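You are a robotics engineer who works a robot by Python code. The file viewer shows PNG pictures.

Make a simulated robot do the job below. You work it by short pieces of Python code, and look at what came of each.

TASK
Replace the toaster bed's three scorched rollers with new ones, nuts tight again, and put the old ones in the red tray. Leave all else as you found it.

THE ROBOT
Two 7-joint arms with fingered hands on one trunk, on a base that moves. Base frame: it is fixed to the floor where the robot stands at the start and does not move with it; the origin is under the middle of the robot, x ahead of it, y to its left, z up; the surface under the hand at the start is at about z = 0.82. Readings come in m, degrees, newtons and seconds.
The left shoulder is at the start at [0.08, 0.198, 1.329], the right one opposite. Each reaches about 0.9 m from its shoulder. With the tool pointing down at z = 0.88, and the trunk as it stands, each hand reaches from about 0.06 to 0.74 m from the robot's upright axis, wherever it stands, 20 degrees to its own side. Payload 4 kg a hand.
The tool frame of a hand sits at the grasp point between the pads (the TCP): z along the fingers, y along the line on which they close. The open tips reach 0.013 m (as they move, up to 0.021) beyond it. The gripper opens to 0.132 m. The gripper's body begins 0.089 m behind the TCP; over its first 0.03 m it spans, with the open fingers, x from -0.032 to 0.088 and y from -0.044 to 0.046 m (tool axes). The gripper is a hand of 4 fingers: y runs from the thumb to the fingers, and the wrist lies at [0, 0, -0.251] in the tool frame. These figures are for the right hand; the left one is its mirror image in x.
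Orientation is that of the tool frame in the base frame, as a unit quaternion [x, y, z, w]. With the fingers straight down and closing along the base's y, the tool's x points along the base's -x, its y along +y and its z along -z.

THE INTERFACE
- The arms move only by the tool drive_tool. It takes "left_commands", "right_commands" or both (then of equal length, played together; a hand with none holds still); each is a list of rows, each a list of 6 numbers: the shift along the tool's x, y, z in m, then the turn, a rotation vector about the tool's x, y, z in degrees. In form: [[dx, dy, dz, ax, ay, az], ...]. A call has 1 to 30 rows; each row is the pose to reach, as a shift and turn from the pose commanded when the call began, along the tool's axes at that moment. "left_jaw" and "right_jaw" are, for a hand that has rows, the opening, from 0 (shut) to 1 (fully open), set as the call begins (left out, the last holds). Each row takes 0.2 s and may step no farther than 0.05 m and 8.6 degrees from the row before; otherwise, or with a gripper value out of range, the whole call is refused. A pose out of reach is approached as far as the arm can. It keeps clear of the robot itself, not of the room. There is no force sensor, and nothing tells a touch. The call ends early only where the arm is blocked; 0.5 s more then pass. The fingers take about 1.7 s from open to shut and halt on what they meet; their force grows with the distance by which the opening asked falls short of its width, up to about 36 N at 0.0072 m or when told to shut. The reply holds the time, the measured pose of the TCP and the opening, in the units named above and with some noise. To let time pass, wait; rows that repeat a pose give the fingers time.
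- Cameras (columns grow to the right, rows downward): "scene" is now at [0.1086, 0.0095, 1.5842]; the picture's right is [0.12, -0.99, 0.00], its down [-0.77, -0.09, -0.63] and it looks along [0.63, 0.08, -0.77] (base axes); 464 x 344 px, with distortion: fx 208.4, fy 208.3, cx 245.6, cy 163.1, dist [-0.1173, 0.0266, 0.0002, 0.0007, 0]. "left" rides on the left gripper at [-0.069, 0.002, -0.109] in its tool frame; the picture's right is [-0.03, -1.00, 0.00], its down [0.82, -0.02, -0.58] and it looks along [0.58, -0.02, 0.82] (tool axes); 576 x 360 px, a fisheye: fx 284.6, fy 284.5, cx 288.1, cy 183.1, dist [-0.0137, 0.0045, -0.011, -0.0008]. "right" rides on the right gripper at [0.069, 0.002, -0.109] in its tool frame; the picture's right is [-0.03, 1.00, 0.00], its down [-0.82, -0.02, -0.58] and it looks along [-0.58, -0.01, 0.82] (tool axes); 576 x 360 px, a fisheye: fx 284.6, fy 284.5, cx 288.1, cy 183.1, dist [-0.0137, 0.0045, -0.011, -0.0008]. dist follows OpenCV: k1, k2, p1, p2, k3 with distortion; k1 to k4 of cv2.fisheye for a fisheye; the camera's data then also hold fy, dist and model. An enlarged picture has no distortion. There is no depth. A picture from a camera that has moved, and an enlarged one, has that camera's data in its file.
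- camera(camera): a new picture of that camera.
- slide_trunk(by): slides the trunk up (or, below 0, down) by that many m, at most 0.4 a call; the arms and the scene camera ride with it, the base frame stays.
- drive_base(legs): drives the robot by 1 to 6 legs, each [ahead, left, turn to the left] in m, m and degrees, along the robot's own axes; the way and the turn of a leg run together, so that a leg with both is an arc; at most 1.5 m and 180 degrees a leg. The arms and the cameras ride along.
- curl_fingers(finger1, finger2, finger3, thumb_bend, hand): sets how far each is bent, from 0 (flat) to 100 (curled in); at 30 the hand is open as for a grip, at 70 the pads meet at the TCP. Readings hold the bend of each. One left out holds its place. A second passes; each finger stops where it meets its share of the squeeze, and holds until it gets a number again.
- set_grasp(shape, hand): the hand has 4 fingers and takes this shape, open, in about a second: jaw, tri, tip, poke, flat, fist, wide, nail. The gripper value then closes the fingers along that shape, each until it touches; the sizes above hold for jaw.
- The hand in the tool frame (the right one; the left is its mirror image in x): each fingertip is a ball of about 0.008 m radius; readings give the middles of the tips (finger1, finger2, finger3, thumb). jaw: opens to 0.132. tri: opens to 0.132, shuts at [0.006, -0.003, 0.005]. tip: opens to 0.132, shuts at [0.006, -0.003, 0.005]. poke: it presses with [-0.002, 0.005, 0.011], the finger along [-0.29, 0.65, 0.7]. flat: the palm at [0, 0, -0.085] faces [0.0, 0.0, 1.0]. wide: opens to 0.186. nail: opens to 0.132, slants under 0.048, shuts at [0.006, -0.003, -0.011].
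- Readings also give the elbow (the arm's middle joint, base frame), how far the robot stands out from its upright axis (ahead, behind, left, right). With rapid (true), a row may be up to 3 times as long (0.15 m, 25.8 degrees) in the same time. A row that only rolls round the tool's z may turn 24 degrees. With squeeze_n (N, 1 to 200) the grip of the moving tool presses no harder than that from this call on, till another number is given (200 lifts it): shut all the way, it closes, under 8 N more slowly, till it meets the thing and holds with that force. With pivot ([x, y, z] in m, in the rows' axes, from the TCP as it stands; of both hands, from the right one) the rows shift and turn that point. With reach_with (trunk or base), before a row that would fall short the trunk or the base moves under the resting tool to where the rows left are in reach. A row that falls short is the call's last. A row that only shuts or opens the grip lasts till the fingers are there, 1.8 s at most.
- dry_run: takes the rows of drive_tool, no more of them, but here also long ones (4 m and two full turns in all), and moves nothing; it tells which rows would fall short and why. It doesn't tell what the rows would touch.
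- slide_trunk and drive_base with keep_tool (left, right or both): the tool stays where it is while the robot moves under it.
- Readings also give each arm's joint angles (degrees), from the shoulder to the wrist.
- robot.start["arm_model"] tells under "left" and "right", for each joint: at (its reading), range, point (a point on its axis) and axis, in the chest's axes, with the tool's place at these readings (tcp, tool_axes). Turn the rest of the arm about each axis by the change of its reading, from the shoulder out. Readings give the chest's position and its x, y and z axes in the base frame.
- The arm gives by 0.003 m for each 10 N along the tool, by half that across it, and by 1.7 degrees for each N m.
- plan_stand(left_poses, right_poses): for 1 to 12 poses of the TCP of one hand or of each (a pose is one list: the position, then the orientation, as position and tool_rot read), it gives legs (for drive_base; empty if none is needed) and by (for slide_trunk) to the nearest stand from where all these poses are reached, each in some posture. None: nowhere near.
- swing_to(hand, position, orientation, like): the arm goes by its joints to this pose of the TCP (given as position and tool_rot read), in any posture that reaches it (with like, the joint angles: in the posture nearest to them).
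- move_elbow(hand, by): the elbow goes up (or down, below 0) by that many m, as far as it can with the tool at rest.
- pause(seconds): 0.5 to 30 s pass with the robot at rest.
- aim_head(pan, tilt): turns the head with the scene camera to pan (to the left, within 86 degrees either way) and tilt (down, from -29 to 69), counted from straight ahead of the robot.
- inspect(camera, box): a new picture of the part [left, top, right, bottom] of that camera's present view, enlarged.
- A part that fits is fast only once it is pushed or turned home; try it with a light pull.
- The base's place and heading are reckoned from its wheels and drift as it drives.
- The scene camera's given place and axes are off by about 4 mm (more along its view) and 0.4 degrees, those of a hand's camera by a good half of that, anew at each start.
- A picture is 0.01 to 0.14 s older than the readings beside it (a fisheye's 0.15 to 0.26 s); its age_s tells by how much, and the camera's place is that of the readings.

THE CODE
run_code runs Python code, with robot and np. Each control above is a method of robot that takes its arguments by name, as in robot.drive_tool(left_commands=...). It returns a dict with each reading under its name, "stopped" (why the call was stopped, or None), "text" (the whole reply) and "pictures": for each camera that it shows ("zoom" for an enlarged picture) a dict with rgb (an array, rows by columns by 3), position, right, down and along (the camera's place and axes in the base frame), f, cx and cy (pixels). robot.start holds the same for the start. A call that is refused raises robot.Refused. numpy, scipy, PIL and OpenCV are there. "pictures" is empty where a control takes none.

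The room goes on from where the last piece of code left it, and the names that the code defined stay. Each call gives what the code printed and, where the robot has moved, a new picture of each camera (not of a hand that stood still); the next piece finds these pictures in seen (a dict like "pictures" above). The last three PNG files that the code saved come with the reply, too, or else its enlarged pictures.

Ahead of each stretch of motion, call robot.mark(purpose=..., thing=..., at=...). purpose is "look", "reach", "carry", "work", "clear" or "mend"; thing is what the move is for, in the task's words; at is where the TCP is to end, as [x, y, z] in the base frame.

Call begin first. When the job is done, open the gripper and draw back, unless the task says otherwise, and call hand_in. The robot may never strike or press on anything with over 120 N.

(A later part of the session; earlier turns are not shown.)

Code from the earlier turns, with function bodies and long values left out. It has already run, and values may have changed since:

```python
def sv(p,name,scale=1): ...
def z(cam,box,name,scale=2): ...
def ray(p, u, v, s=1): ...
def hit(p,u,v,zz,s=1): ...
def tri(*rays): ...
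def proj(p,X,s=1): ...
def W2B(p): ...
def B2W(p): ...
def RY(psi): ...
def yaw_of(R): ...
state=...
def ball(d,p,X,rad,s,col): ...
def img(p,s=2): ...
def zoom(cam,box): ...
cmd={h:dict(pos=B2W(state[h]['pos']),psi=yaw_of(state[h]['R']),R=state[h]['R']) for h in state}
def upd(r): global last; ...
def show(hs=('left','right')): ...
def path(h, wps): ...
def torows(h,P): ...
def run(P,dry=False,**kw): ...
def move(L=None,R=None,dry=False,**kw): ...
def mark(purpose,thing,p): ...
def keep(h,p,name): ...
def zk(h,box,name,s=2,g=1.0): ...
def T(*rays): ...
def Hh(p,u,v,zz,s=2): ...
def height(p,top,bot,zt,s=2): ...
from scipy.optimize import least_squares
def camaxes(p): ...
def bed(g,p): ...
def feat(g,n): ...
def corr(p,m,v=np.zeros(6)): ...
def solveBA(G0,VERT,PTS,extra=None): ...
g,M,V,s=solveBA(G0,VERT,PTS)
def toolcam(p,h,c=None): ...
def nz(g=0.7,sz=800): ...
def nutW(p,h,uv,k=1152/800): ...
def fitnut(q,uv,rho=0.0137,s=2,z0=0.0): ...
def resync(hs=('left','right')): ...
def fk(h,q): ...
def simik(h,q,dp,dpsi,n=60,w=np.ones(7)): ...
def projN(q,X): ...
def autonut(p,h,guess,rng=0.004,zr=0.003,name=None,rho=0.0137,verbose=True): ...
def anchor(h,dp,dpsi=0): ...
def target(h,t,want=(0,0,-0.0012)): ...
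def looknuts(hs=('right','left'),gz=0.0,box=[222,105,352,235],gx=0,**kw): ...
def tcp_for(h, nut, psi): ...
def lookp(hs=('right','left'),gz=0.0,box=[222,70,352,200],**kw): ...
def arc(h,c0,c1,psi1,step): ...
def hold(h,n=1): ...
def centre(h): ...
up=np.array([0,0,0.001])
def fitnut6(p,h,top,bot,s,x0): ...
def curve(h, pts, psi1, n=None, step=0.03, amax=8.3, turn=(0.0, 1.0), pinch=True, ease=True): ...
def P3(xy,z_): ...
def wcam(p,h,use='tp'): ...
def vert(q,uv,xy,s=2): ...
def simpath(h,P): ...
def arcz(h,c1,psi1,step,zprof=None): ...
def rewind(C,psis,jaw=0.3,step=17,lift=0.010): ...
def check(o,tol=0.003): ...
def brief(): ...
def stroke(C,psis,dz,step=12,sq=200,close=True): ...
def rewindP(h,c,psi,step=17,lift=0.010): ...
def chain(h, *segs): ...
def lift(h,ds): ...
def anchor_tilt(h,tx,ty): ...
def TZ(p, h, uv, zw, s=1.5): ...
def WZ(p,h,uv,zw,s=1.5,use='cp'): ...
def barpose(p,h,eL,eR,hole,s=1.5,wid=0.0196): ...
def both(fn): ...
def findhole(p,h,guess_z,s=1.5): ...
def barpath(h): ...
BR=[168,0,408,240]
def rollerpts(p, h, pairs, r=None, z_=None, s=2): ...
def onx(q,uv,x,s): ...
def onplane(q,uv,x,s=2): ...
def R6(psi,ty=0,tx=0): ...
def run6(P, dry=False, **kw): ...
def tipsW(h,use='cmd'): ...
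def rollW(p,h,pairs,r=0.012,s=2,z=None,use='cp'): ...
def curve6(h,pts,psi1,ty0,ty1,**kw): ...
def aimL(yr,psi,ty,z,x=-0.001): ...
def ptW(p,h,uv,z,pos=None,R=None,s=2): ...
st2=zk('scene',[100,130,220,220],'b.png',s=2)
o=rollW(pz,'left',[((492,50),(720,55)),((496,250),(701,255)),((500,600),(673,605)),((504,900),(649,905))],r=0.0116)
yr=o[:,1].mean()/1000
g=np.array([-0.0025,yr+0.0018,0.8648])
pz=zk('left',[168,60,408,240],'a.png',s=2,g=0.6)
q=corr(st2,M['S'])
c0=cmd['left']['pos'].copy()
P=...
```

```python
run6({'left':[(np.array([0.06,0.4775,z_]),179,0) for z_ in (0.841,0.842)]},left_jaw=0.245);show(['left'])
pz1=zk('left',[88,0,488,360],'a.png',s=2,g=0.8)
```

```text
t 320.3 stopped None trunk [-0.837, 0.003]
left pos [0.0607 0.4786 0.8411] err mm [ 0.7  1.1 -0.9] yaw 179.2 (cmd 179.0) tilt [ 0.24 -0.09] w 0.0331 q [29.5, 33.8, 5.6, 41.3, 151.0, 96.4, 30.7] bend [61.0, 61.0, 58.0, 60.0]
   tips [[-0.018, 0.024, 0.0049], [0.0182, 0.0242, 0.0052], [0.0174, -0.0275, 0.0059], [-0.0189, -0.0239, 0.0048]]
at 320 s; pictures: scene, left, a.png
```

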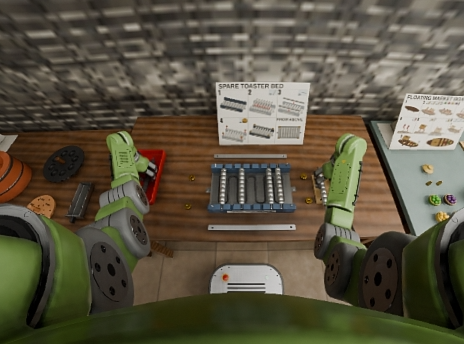

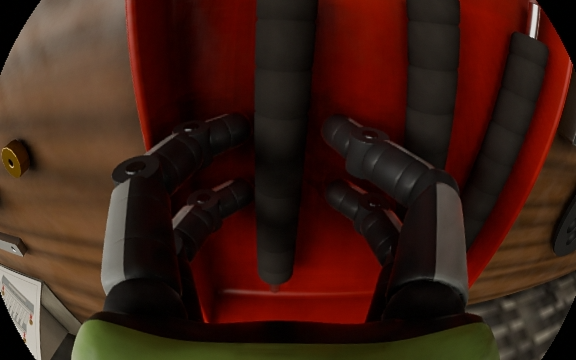

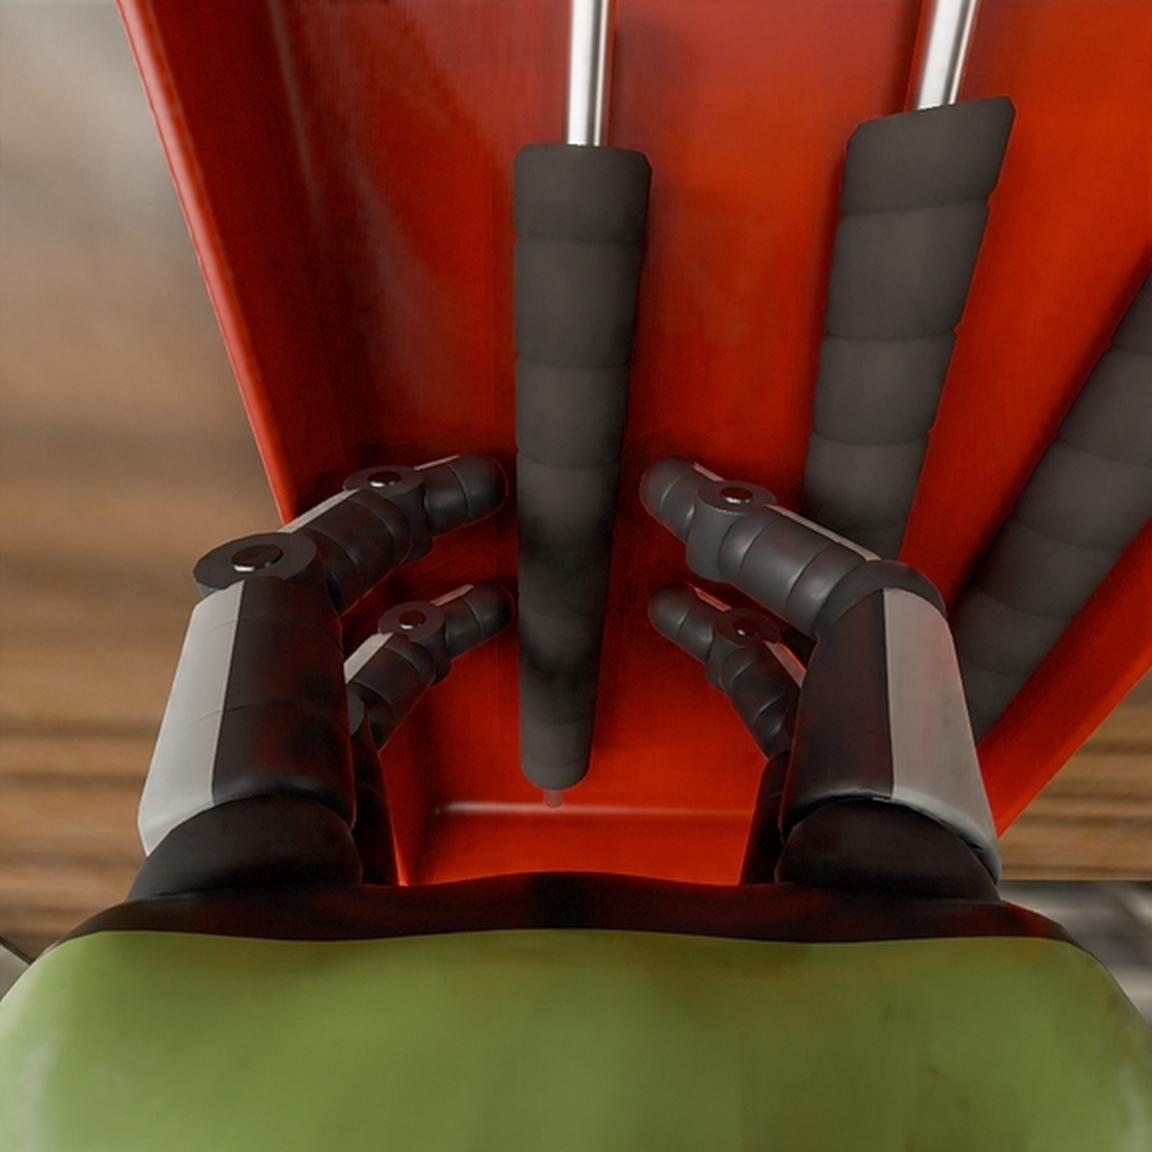

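```python
mark('clear','scorched roller',[0.11,0.32,0.92])
P=curve('left',[[0.06,0.477,0.90],[0.07,0.44,0.92],[0.11,0.32,0.92]],120,pinch=False,step=0.035,turn=(0.25,1.0))
print(len(P));run({'left':P},left_jaw=0.27);show()
st2=zk('scene',[100,130,220,220],'b.png',s=2)
pz=zk('right',BR,'a.png',s=2,g=1.0)
```

```text
10
t 322.9 stopped None trunk [-0.837, 0.003]
left pos [0.1118 0.3192 0.921 ] err mm [ 1.8 -0.8  1. ] yaw 120.0 (cmd 120.0) tilt [-0.06  0.15] w 0.036 q [11.1, 22.6, 22.9, 50.1, 140.3, 117.6, -20.3] bend [59.0, 59.0, 59.0, 59.0]
   tips [[-0.0182, 0.0256, 0.0046], [0.0179, 0.0265, 0.0054], [0.0186, -0.0264, 0.0051], [-0.0189, -0.0259, 0.0051]]
right pos [-0.0049 -0.3108  0.89  ] err mm [-2.9  1.2  0. ] yaw -0.1 (cmd 0.0) tilt [-0.05  0.46] w 0.039 q [19.3, 9.8, 8.1, 84.9, 134.0, 129.0, 24.2] bend [58.0, 58.0, 58.0, 58.0]
   tips [[0.0173, 0.0272, 0.005], [-0.0179, 0.0269, 0.0058], [-0.0178, -0.0279, 0.0045], [0.0184, -0.028, 0.0055]]
at 323 s; pictures: scene, left, b.png, a.png
```

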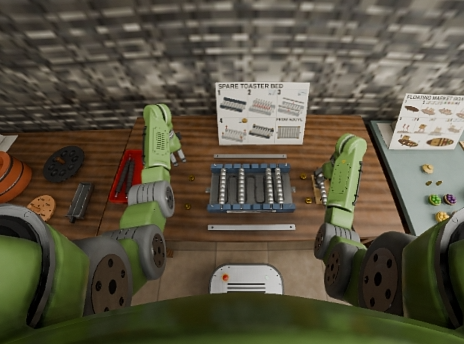

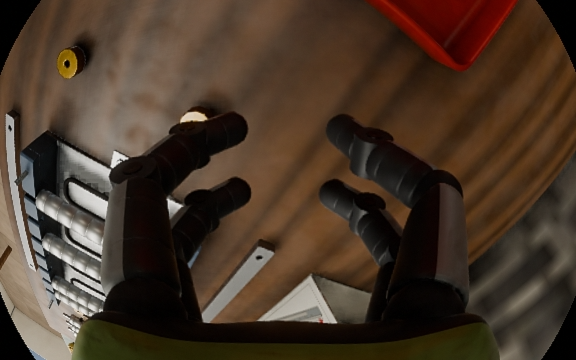

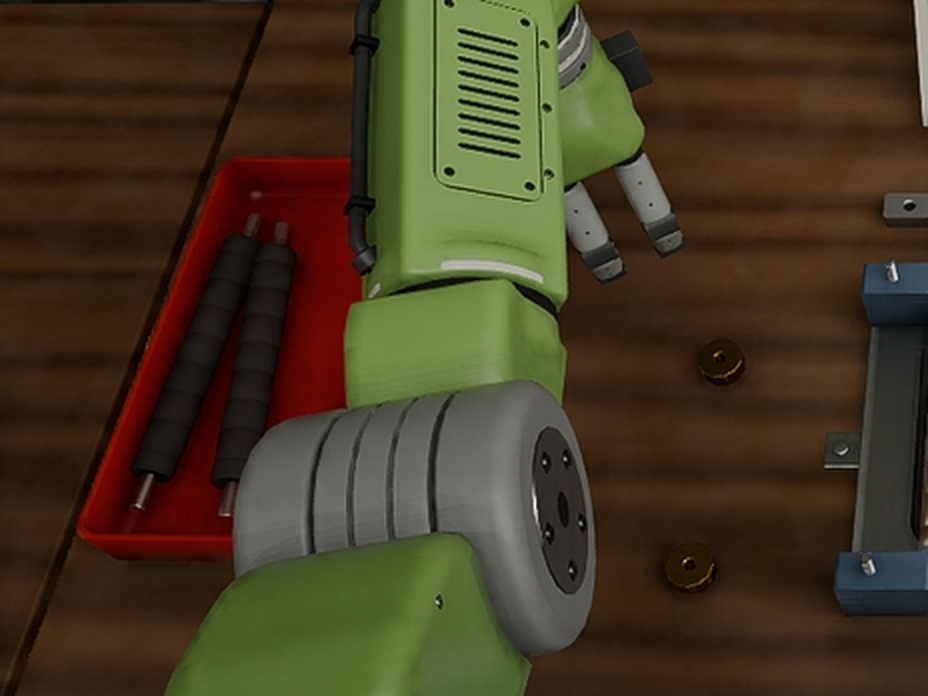

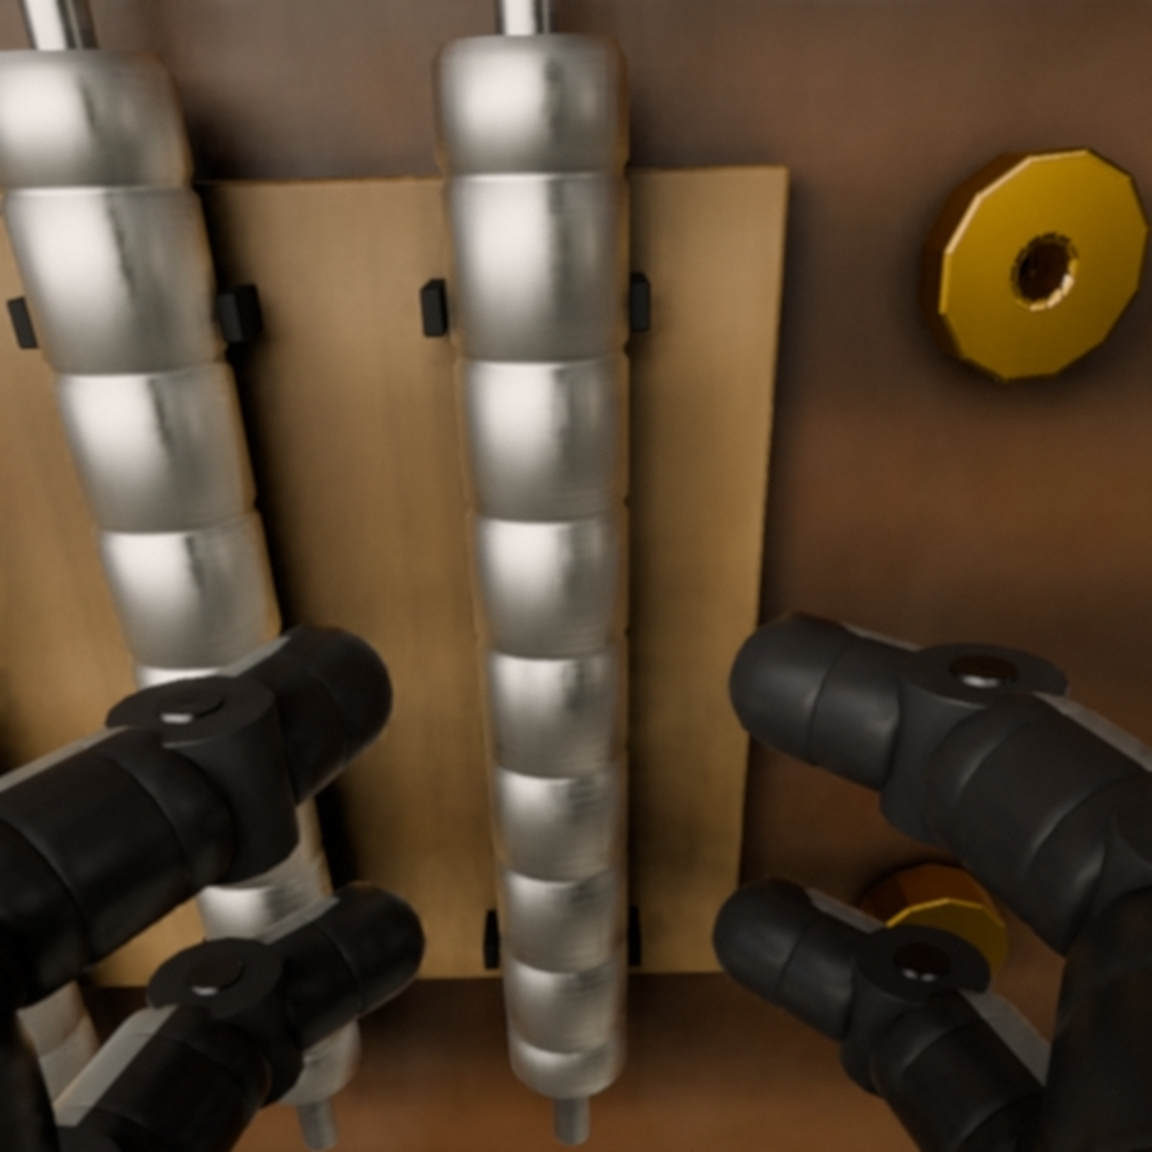

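```python
pairs=[((444,172),(629,170)),((455,357),(630,353)),((467,511),(630,505)),((477,640),(629,634)),((486,755),(628,748)),((505,945),(627,940)),((511,1035),(626,1032))]
for z_ in (0.835,0.837,0.839): print(z_,rollW(pz,'right',pairs,z=z_).tolist())
run({'right':[(np.array([0,0.081,0.92]),0),(np.array([0,0.081,0.868]),0)]},dry=True)
print(simpath('right',[(np.array([0,-0.1,0.92]),0),(np.array([0,0.081,0.92]),0),(np.array([0,0.081,0.868]),0)]).round(0))
```

```text
0.835 [[-68.9, -314.3, 835.0, 11.6], [-48.1, -314.4, 835.0, 12.0], [-27.8, -314.4, 835.0, 12.1], [-7.9, -314.5, 835.0, 12.1], [12.3, -314.6, 835.0, 12.0], [53.0, -314.3, 835.0, 11.7], [76.3, -314.5, 835.0, 11.7]]
0.837 [[-68.9, -314.2, 837.0, 11.5], [-48.4, -314.4, 837.0, 11.8], [-28.3, -314.4, 837.0, 11.9], [-8.7, -314.5, 837.0, 11.9], [11.2, -314.5, 837.0, 11.9], [51.4, -314.3, 837.0, 11.5], [74.5, -314.5, 837.0, 11.6]]
0.839 [[-68.9, -314.2, 839.0, 11.3], [-48.7, -314.3, 839.0, 11.7], [-28.9, -314.3, 839.0, 11.8], [-9.5, -314.4, 839.0, 11.8], [10.2, -314.5, 839.0, 11.8], [49.9, -314.2, 839.0, 11.4], [72.6, -314.4, 839.0, 11.4]]
every row is in reach
right fingertips at the last pose, as now bent (base frame): [[0.755, 0.299, 0.865], [0.791, 0.291, 0.865], [0.778, 0.238, 0.865], [0.743, 0.246, 0.864]]
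[[-11.   7.  11.  91. 126. 140.  46.]
 [-33.  22.   4.  79. 132. 132.  75.]
 [-33.  24.  -2.  73. 141. 117.  83.]]
at 323 s; pictures: scene
```

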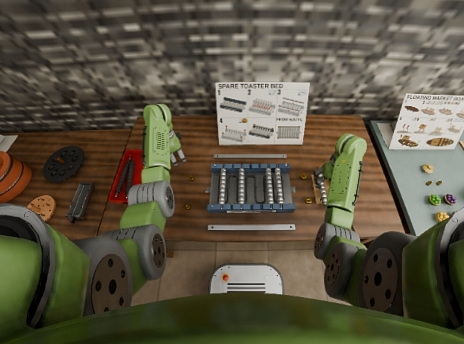

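```python
g=np.array([0.0008,-0.3144,0.8442]);mark('reach','new roller',g)
run({'right':[(g+d*up,0) for d in (34,20,9,2.5,0)]},right_jaw=0.24);show(['right'])
pz=zk('right',BR,'a.png',s=2,g=1.0)
```

```text
t 324.3 stopped None trunk [-0.837, 0.003]
right pos [-0.0003 -0.313   0.8463] err mm [-1.1  1.4  2.1] yaw -0.1 (cmd 0.0) tilt [-0.16  0.44] w 0.0331 q [19.3, 12.6, 3.1, 79.0, 141.6, 116.3, 31.5] bend [61.0, 60.0, 60.0, 60.0]
   tips [[0.0184, 0.0248, 0.0055], [-0.0178, 0.0236, 0.0048], [-0.0177, -0.0234, 0.0055], [0.0175, -0.0236, 0.0051]]
at 324 s; pictures: scene, right, a.png
```

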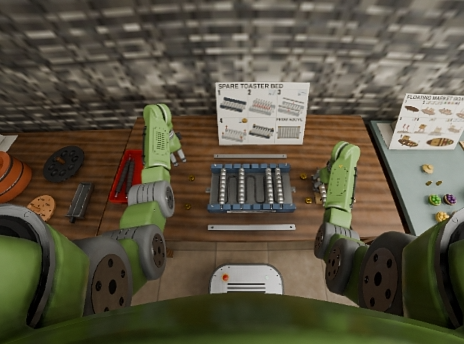

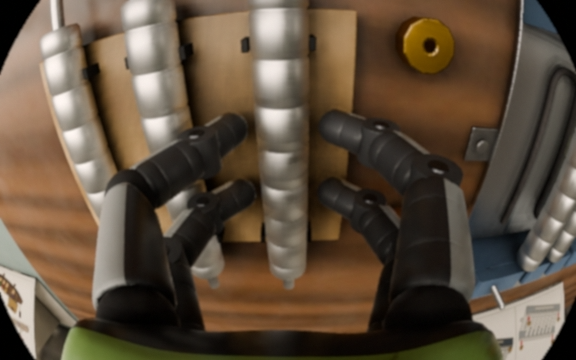

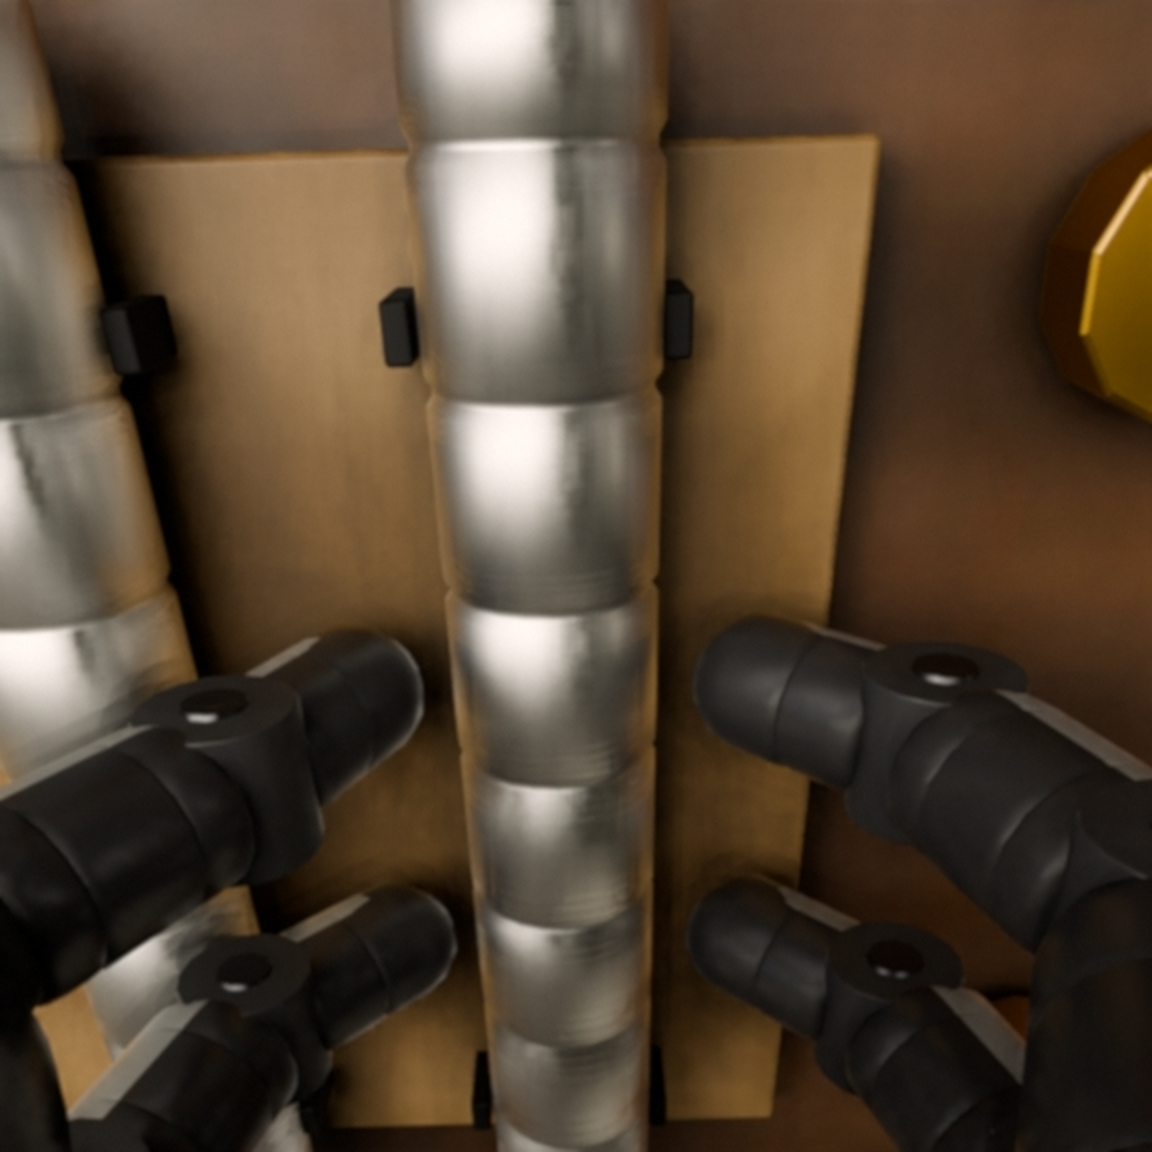

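```python
def fitroll(p,h,notch,s=2):
    # notch: {axial mm (W x sense): ((uL,vL),(uR,vR))}; returns axis centre in tool mm, slopes, radius
    q=toolcam(p,h);o=np.array(q['position'])*1000;sg=-1 if h=='right' else 1
    def res(v):
        c=v[:3];d=np.array([sg,v[3],v[4]]);d/=np.linalg.norm(d);out=[]
        for s_,prs in notch.items():
            C=c+d*s_;w=o-C;w-=d*(w@d);D=np.linalg.norm(w);e1=w/D;e2=np.cross(d,e1);ca=v[5]/D
            Ps=[C+v[5]*(ca*e1+k*np.sqrt(1-ca*ca)*e2) for k in (1,-1)]
            uv=[np.array([(X-o)@q['right'],(X-o)@q['down']])/((X-o)@q['along'])*q['f']+[q['cx'],q['cy']] for X in Ps]
            uv=sorted([(x+0.5)*s-0.5 for x in uv],key=lambda a:a[0])
            for a,b in zip(uv,prs):
                if b is not None: out+=list(a-np.array(b))
        return out
    f=least_squares(res,[0,0,8,0,0,11.3]);print('centre tool mm',np.round(f.x[:3],1),'slopes deg',np.round(np.degrees(f.x[3:5]),2),'r %.1f rms %.1f'%(f.x[5],np.sqrt(np.mean(np.square(f.fun)))));return f.x
v=fitroll(pz,'right',{-70:((411,143),(660,138)),-50:((432,387),(657,383)),-30:((450,588),(654,585)),-10:((464,752),(652,747))})
```

```text
centre tool mm [-0.2 -1.1  8.4] slopes deg [-0.19 -1.77] r 11.3 rms 1.1
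at 324 s; pictures: none, as the robot has not moved
```

```python
g=cmd['right']['pos']+np.array([0,-0.0007,-0.0003])
run({'right':[(g,0)]},right_jaw=0,squeeze_n=30);show(['right'])
mark('carry','new roller',[0.0,0.081,0.871])
run({'right':lift('right',[3,8,16,27])});show(['right'])
pz=zk('right',BR,'a.png',s=2,g=1.0)
```

```text
t 325.8 stopped None trunk [-0.837, 0.003]
right pos [-0.0006 -0.313   0.8462] err mm [-1.4  2.1  2.3] yaw -0.1 (cmd 0.0) tilt [-0.05  0.46] w 0.0198 q [19.5, 12.5, 3.1, 79.0, 141.6, 116.2, 31.4] bend [65.0, 65.0, 66.0, 64.0]
   tips [[0.0183, 0.0152, 0.0037], [-0.0187, 0.0158, 0.0052], [-0.0178, -0.0156, 0.0035], [0.0173, -0.0161, 0.0038]]
t 327.1 stopped None trunk [-0.837, 0.003]
right pos [-0.0005 -0.3147  0.8732] err mm [-1.3  0.4  2.3] yaw -0.1 (cmd 0.0) tilt [-0.05  0.46] w 0.0198 q [19.6, 11.2, 6.2, 82.2, 137.4, 123.6, 27.1] bend [65.0, 65.0, 66.0, 64.0]
   tips [[0.0183, 0.0152, 0.0037], [-0.0187, 0.0158, 0.0052], [-0.0178, -0.0156, 0.0035], [0.0173, -0.0161, 0.0038]]
at 327 s; pictures: scene, right, a.png
```

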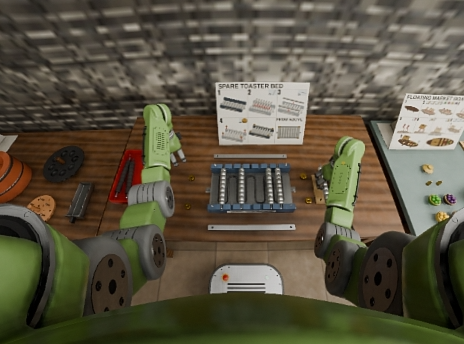

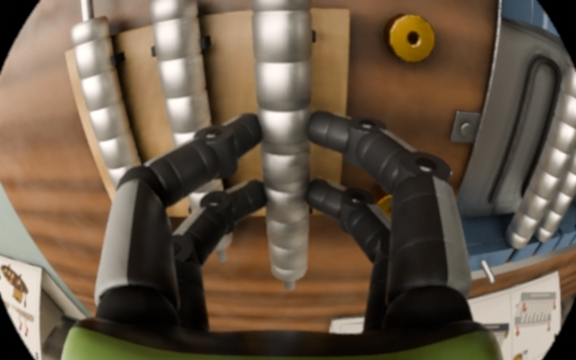

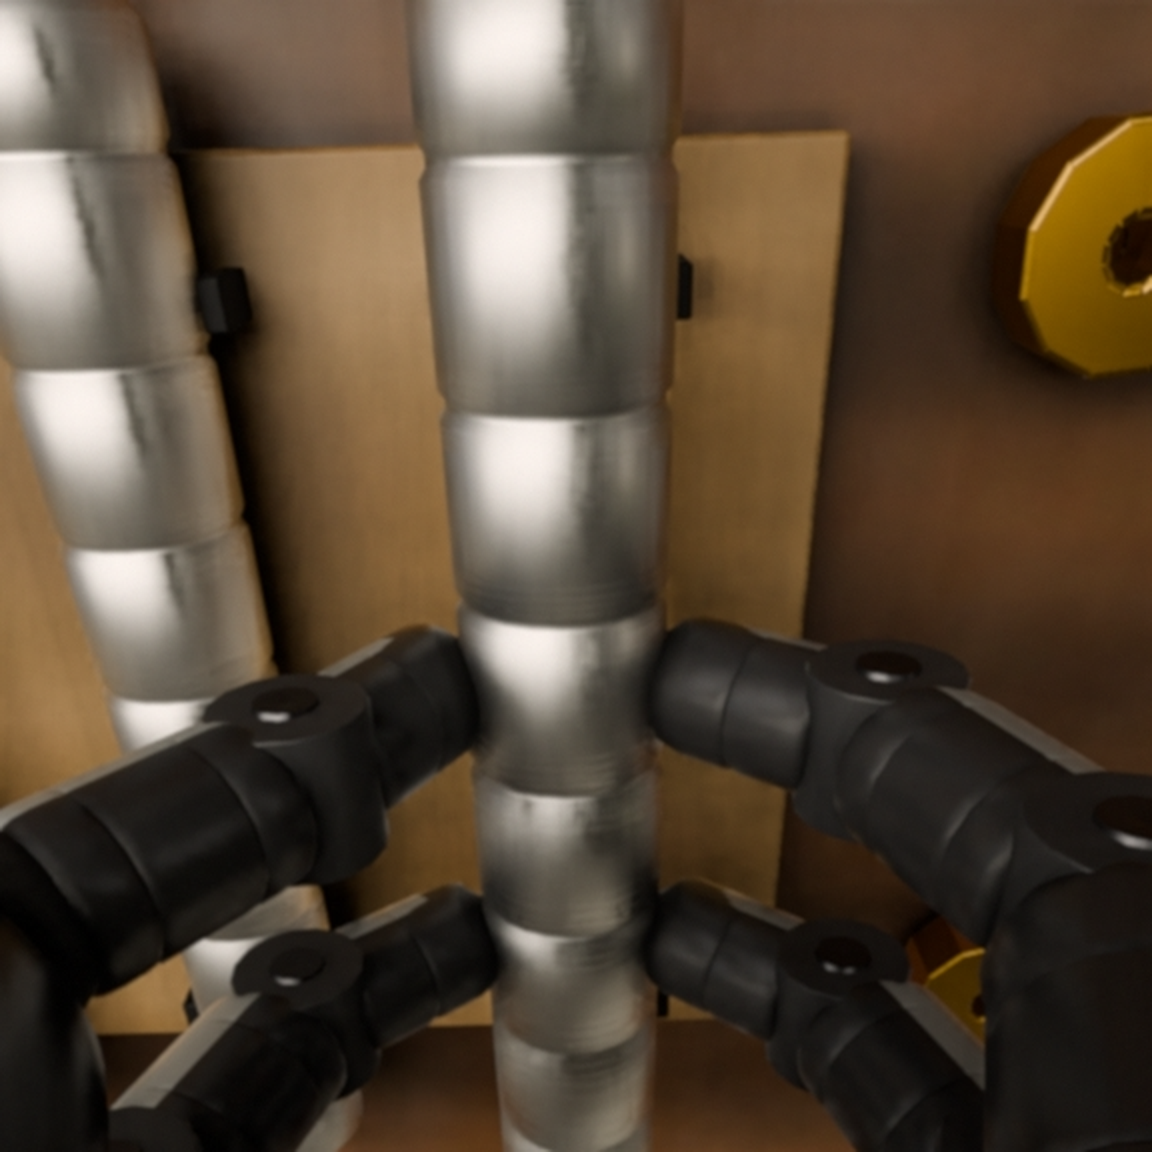

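```python
c0=cmd['right']['pos'].copy()
P=curve('right',[[c0[0],c0[1]+0.005,0.915],[0.0,-0.22,0.925],[0.0,0.05,0.922],[0.0,0.0805,0.915],[0.0,0.0805,0.892]],0,pinch=False,step=0.04)
print(len(P),np.round([p[0] for p in P],3).tolist())
run({'right':P});show(['right'])
pz=zk('right',[148,0,428,200],'a.png',s=2,g=1.0)
pz1=zk('right',[218,190,358,320],'b.png',s=2,g=1.0)
```

```text
15 [[0.001, -0.313, 0.883], [0.001, -0.304, 0.901], [0.001, -0.283, 0.916], [0.0, -0.253, 0.921], [0.0, -0.218, 0.923], [0.0, -0.181, 0.924], [0.0, -0.142, 0.924], [0.0, -0.102, 0.924], [0.0, -0.063, 0.923], [0.0, -0.025, 0.923], [0.0, 0.009, 0.922], [0.0, 0.04, 0.921], [0.0, 0.066, 0.918], [0.0, 0.079, 0.905], [0.0, 0.08, 0.892]]
t 331.1 stopped None trunk [-0.837, 0.003]
right pos [0.0001 0.0821 0.8943] err mm [0.1 1.6 2.3] yaw -0.1 (cmd 0.0) tilt [-0.11 -0.01] w 0.0198 q [-32.7, 21.9, 2.4, 75.1, 137.1, 123.4, 79.6] bend [65.0, 65.0, 66.0, 64.0]
   tips [[0.0183, 0.0152, 0.0037], [-0.0187, 0.0158, 0.0052], [-0.0178, -0.0156, 0.0035], [0.0178, -0.0146, 0.0032]]
at 331 s; pictures: scene, right, a.png, b.png
```

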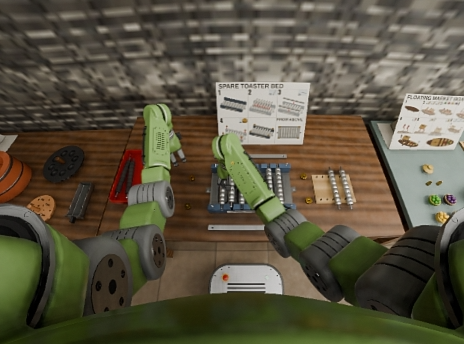

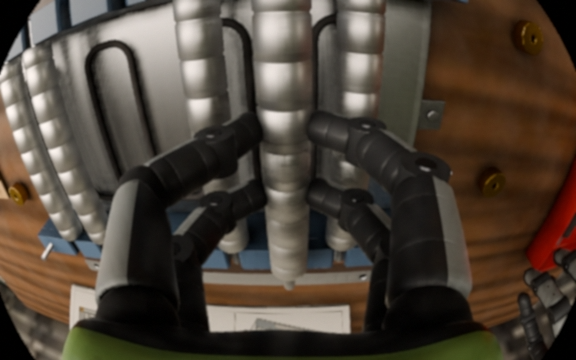

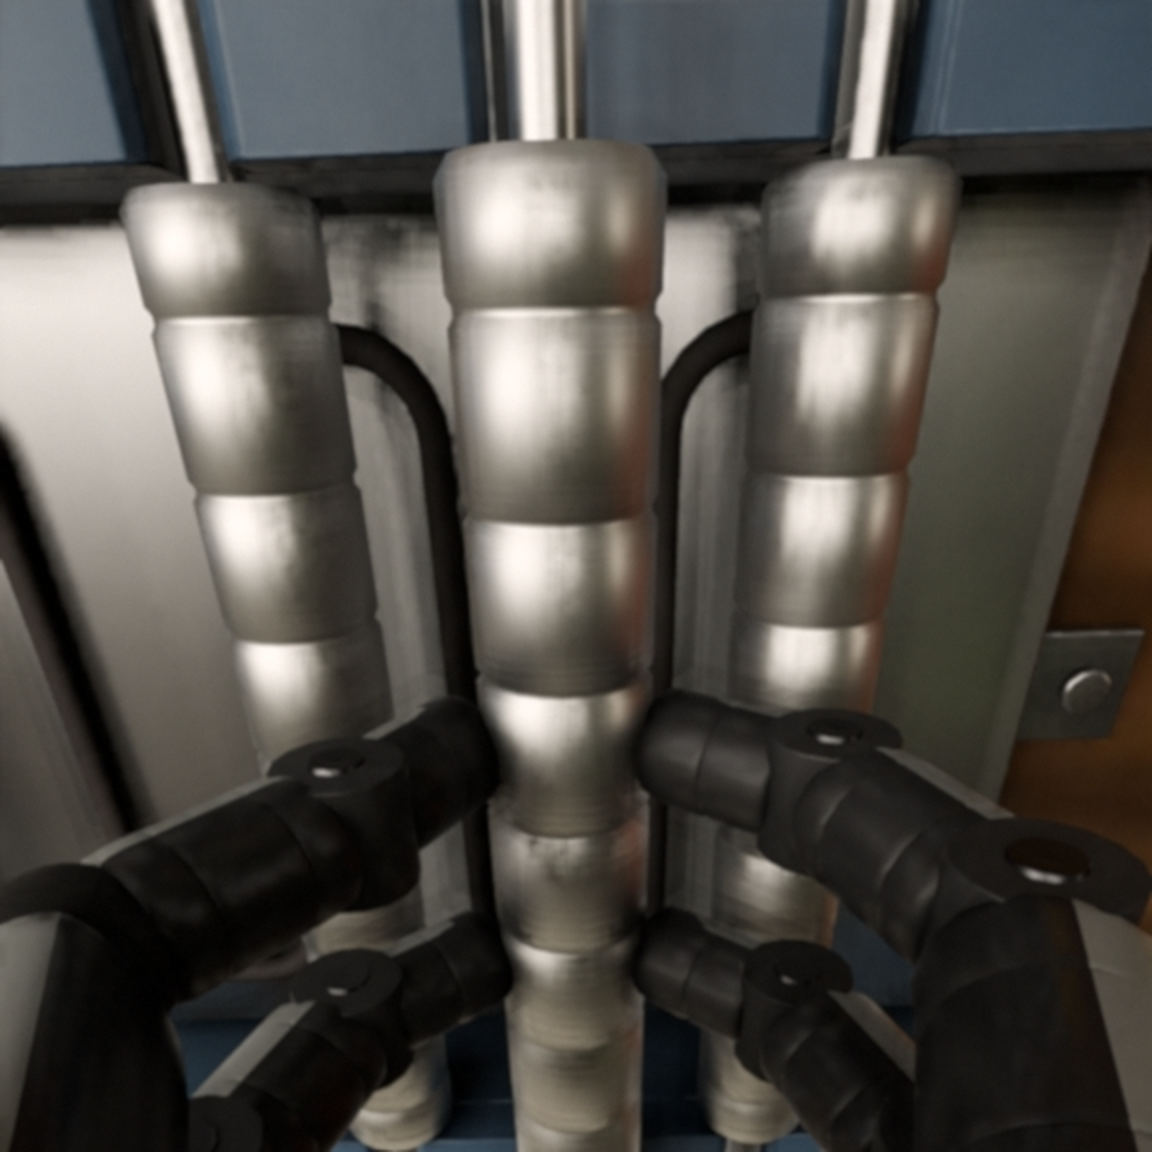

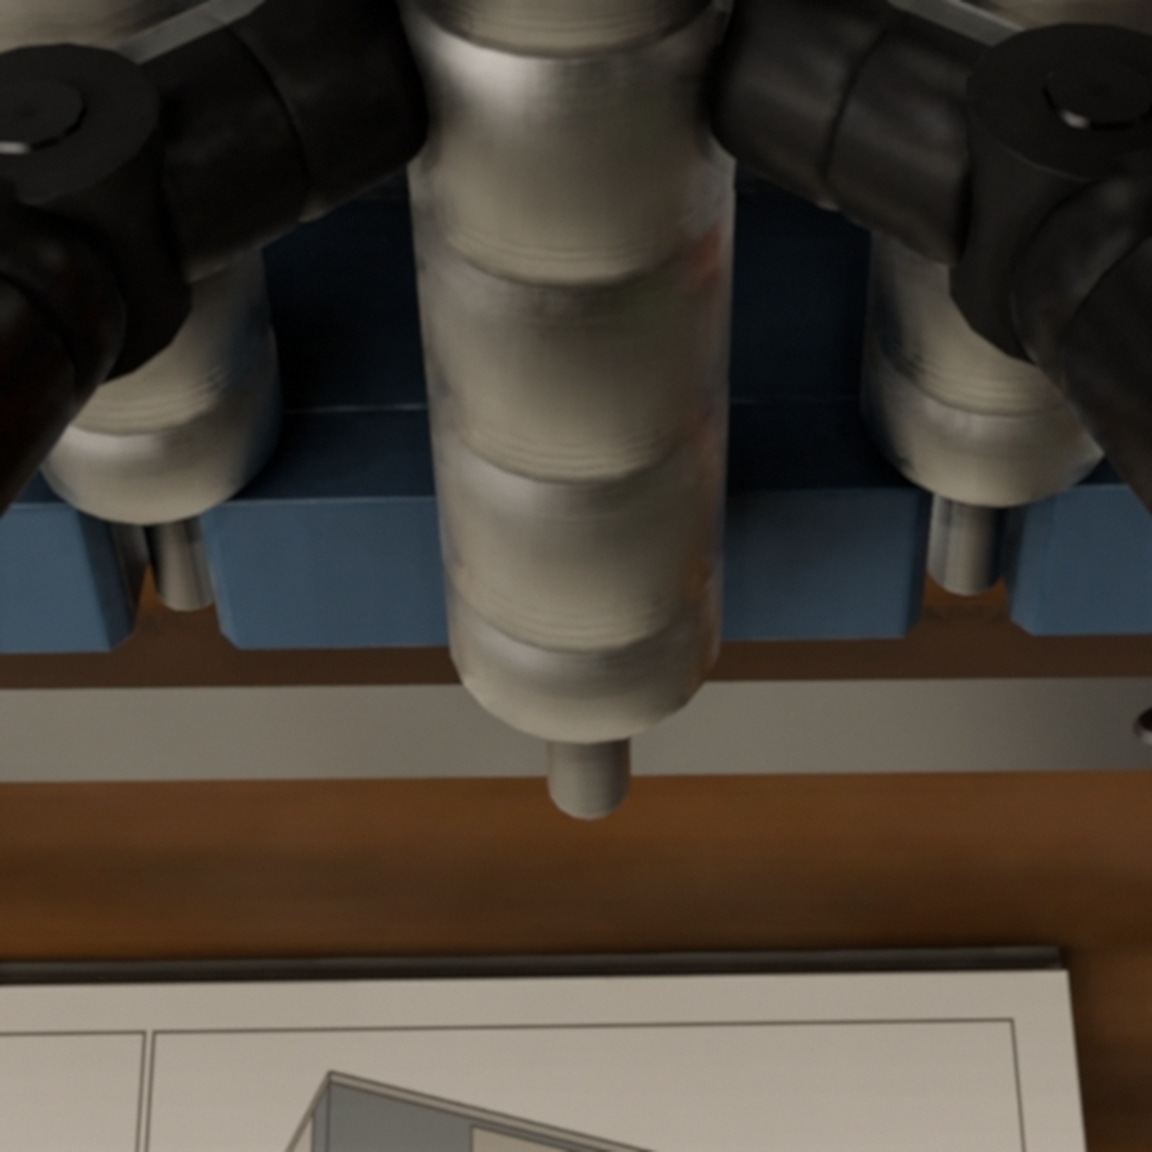

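```python
vh=fitroll(pz,'right',{-70:((450,310),(657,304)),-50:((467,513),(652,508)),-30:((481,677),(650,673))})
vl=fitroll(pz,'right',{-70:((157,318),(329,309)),-50:((196,491),(354,478)),-30:((233,632),(376,616))})
vr=fitroll(pz,'right',{-70:((760,295),(936,292)),-50:((748,470),(907,468)),-30:((738,610),(882,612))})
def tp(p,uv,zt,h='right',s=2): return np.round(hit(toolcam(p,h),uv[0],uv[1],zt/1000,s)*1000,1)
for zw in (25.5,):
    print('near edge',[tp(pz,uv,zw).tolist() for uv in [(230,160),(470,152),(670,147),(830,141),(920,136)]])
    print('near slot',tp(pz,(470,100),zw),tp(pz,(590,100),zw))
    print('far outer',[tp(pz1,uv,zw).tolist() for uv in [(108,650),(238,647),(906,638),(1030,634)]])
    print('far inner',[tp(pz1,uv,zw).tolist() for uv in [(300,499),(430,496),(740,490),(900,487)]])
for zr_ in (7,8,9):
    print(zr_,'near pin',tp(pz,(545,60),zr_),'near end',tp(pz,(552,141),zr_-10.5),'far pin',tp(pz1,(588,790),zr_),'far end top',tp(pz1,(585,741),zr_-10.8))
```

```text
centre tool mm [-1.4  0.2  7. ] slopes deg [-0.05 -1.58] r 11.2 rms 0.4
centre tool mm [ -1.2 -40.9  33.4] slopes deg [-0.07  0.67] r 10.9 rms 1.2
centre tool mm [-0.8 38.5 34. ] slopes deg [1.3  3.61] r 10.8 rms 1.2
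near edge [[83.3, -36.6, 25.5], [83.3, -9.1, 25.5], [83.2, 13.8, 25.5], [83.3, 31.9, 25.5], [83.4, 42.1, 25.5]]
near slot [87.7 -8.6 25.5] [87.4  4.7 25.5]
far outer [[-104.9, -48.5, 25.5], [-104.8, -35.4, 25.5], [-105.1, 31.3, 25.5], [-104.8, 43.6, 25.5]]
far inner [[-83.1, -27.0, 25.5], [-83.0, -14.8, 25.5], [-82.9, 14.3, 25.5], [-82.9, 29.3, 25.5]]
7 near pin [87.8  0.2  7. ] near end [80.8  0.9 -3.5] far pin [-102.1   -0.4    7. ] far end top [-79.3  -0.2  -3.8]
8 near pin [87.9  0.2  8. ] near end [80.9  0.8 -2.5] far pin [-103.6   -0.4    8. ] far end top [-80.8  -0.3  -2.8]
9 near pin [88.1  0.2  9. ] near end [81.1  0.8 -1.5] far pin [-105.1   -0.5    9. ] far end top [-82.2  -0.3  -1.8]
at 331 s; pictures: none, as the robot has not moved
```

```python
g=cmd['right']['pos']+np.array([-0.0004,-0.0019,0])
run({'right':[(g+d*up,0) for d in (-2,-7,-11,-13)]});show(['right'])
pz=zk('right',[148,0,428,200],'a.png',s=2,g=1.0)
pz1=zk('right',[218,190,358,320],'b.png',s=2,g=0.8)
```

```text
t 332.2 stopped None trunk [-0.837, 0.003]
right pos [-0.0004  0.0797  0.8822] err mm [0.  1.1 3.2] yaw -0.1 (cmd 0.0) tilt [-0.11 -0.01] w 0.0198 q [-32.5, 22.2, 1.3, 73.8, 139.0, 120.1, 81.3] bend [65.0, 65.0, 66.0, 64.0]
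   tips [[0.0183, 0.0152, 0.0037], [-0.0187, 0.0158, 0.0052], [-0.0178, -0.0156, 0.0035], [0.0178, -0.0146, 0.0032]]
at 332 s; pictures: scene, right, a.png, b.png
```

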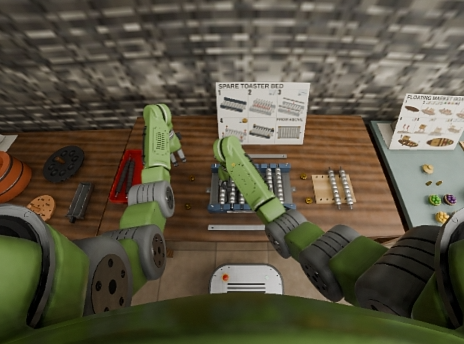

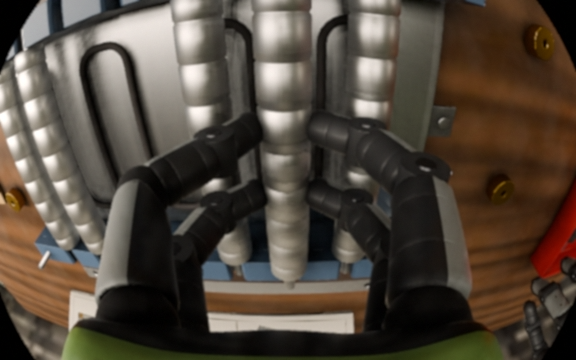

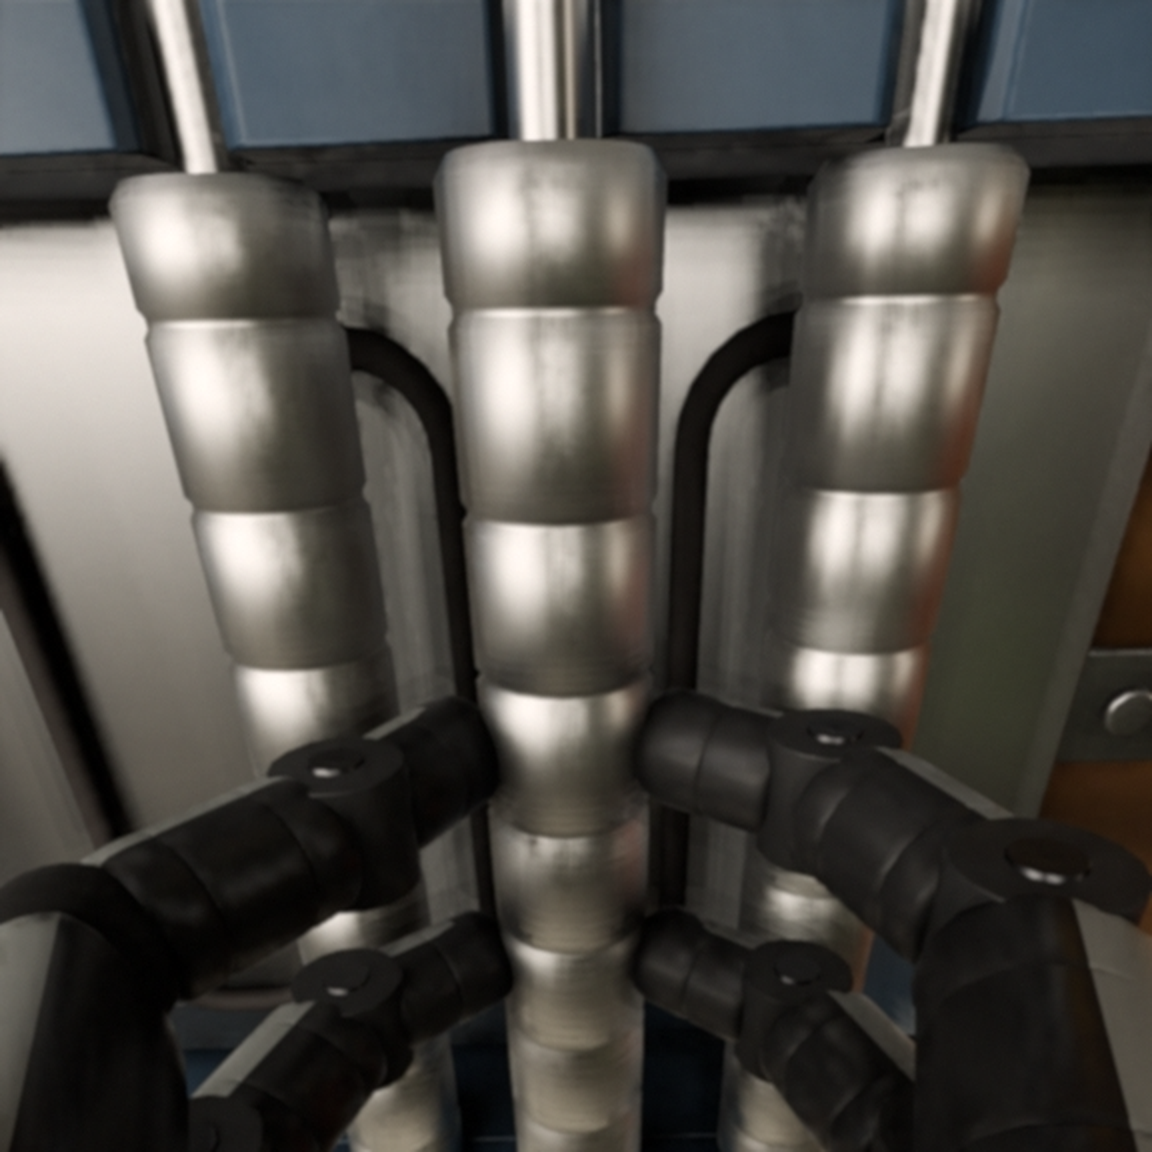

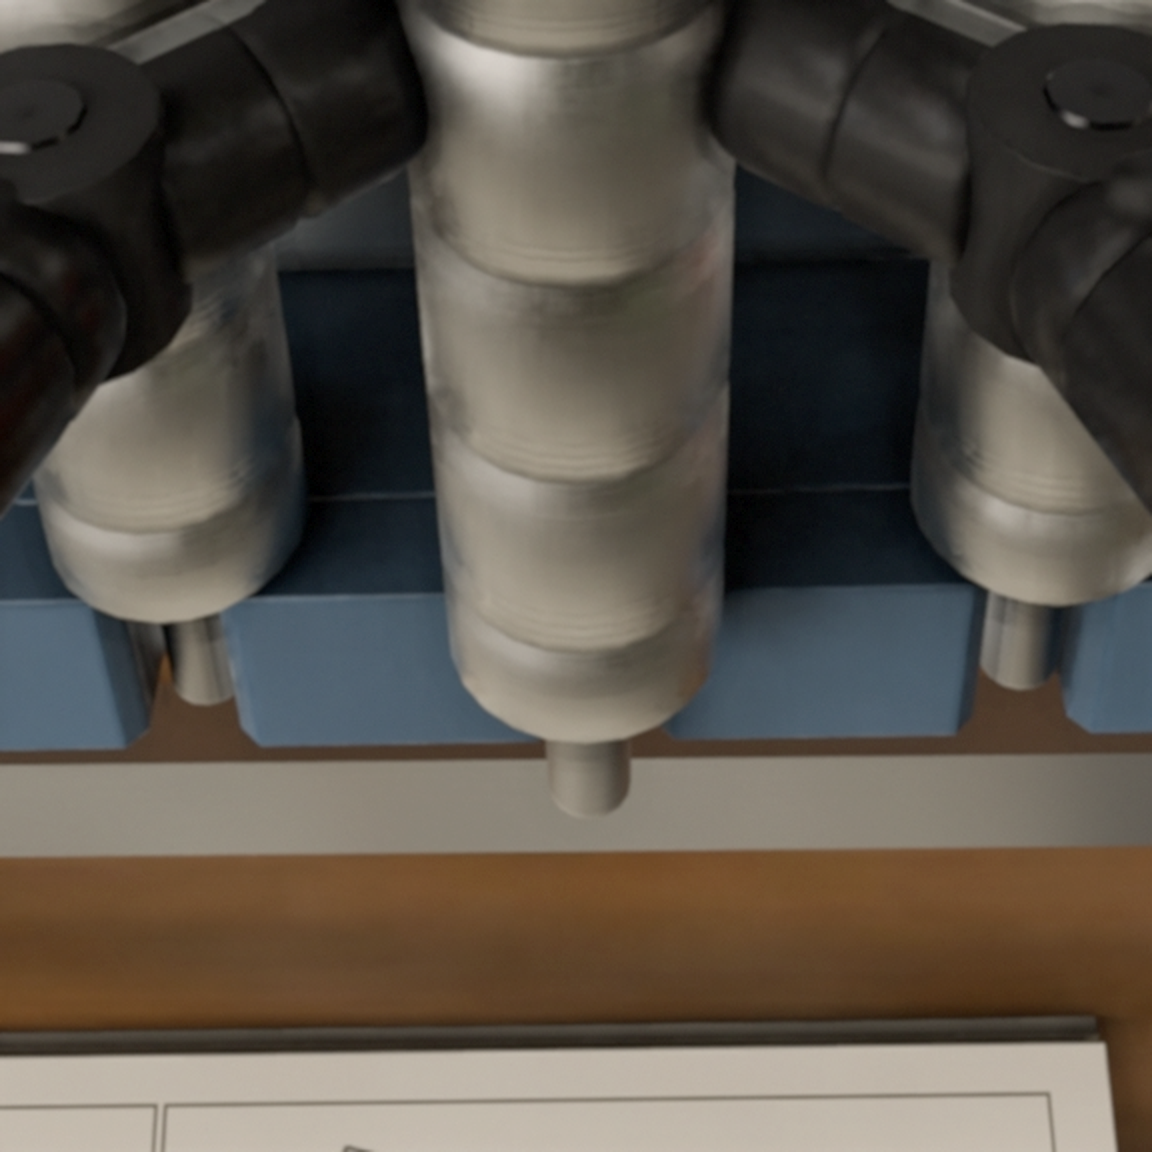

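```python
g=cmd['right']['pos']+np.array([0,0.0011,0])
run({'right':[(g+d*up,0) for d in (-1.5,-5,-8.5,-11,-12)]});show(['right'])
pz=zk('right',[148,0,428,200],'a.png',s=2,g=1.0)
pz1=zk('right',[218,190,358,320],'b.png',s=2,g=0.8)
```

```text
t 333.3 stopped None trunk [-0.837, 0.003]
right pos [-0.0025  0.0812  0.8713] err mm [-2.1  1.5  4.3] yaw 0.0 (cmd 0.0) tilt [ 0.01 -0.11] w 0.0199 q [-32.6, 22.5, 0.4, 72.8, 140.4, 117.5, 82.8] bend [65.0, 65.0, 66.0, 64.0]
   tips [[0.0183, 0.0152, 0.0037], [-0.0187, 0.0158, 0.0052], [-0.0178, -0.0156, 0.0035], [0.0178, -0.0146, 0.0032]]
at 333 s; pictures: scene, right, a.png, b.png
```

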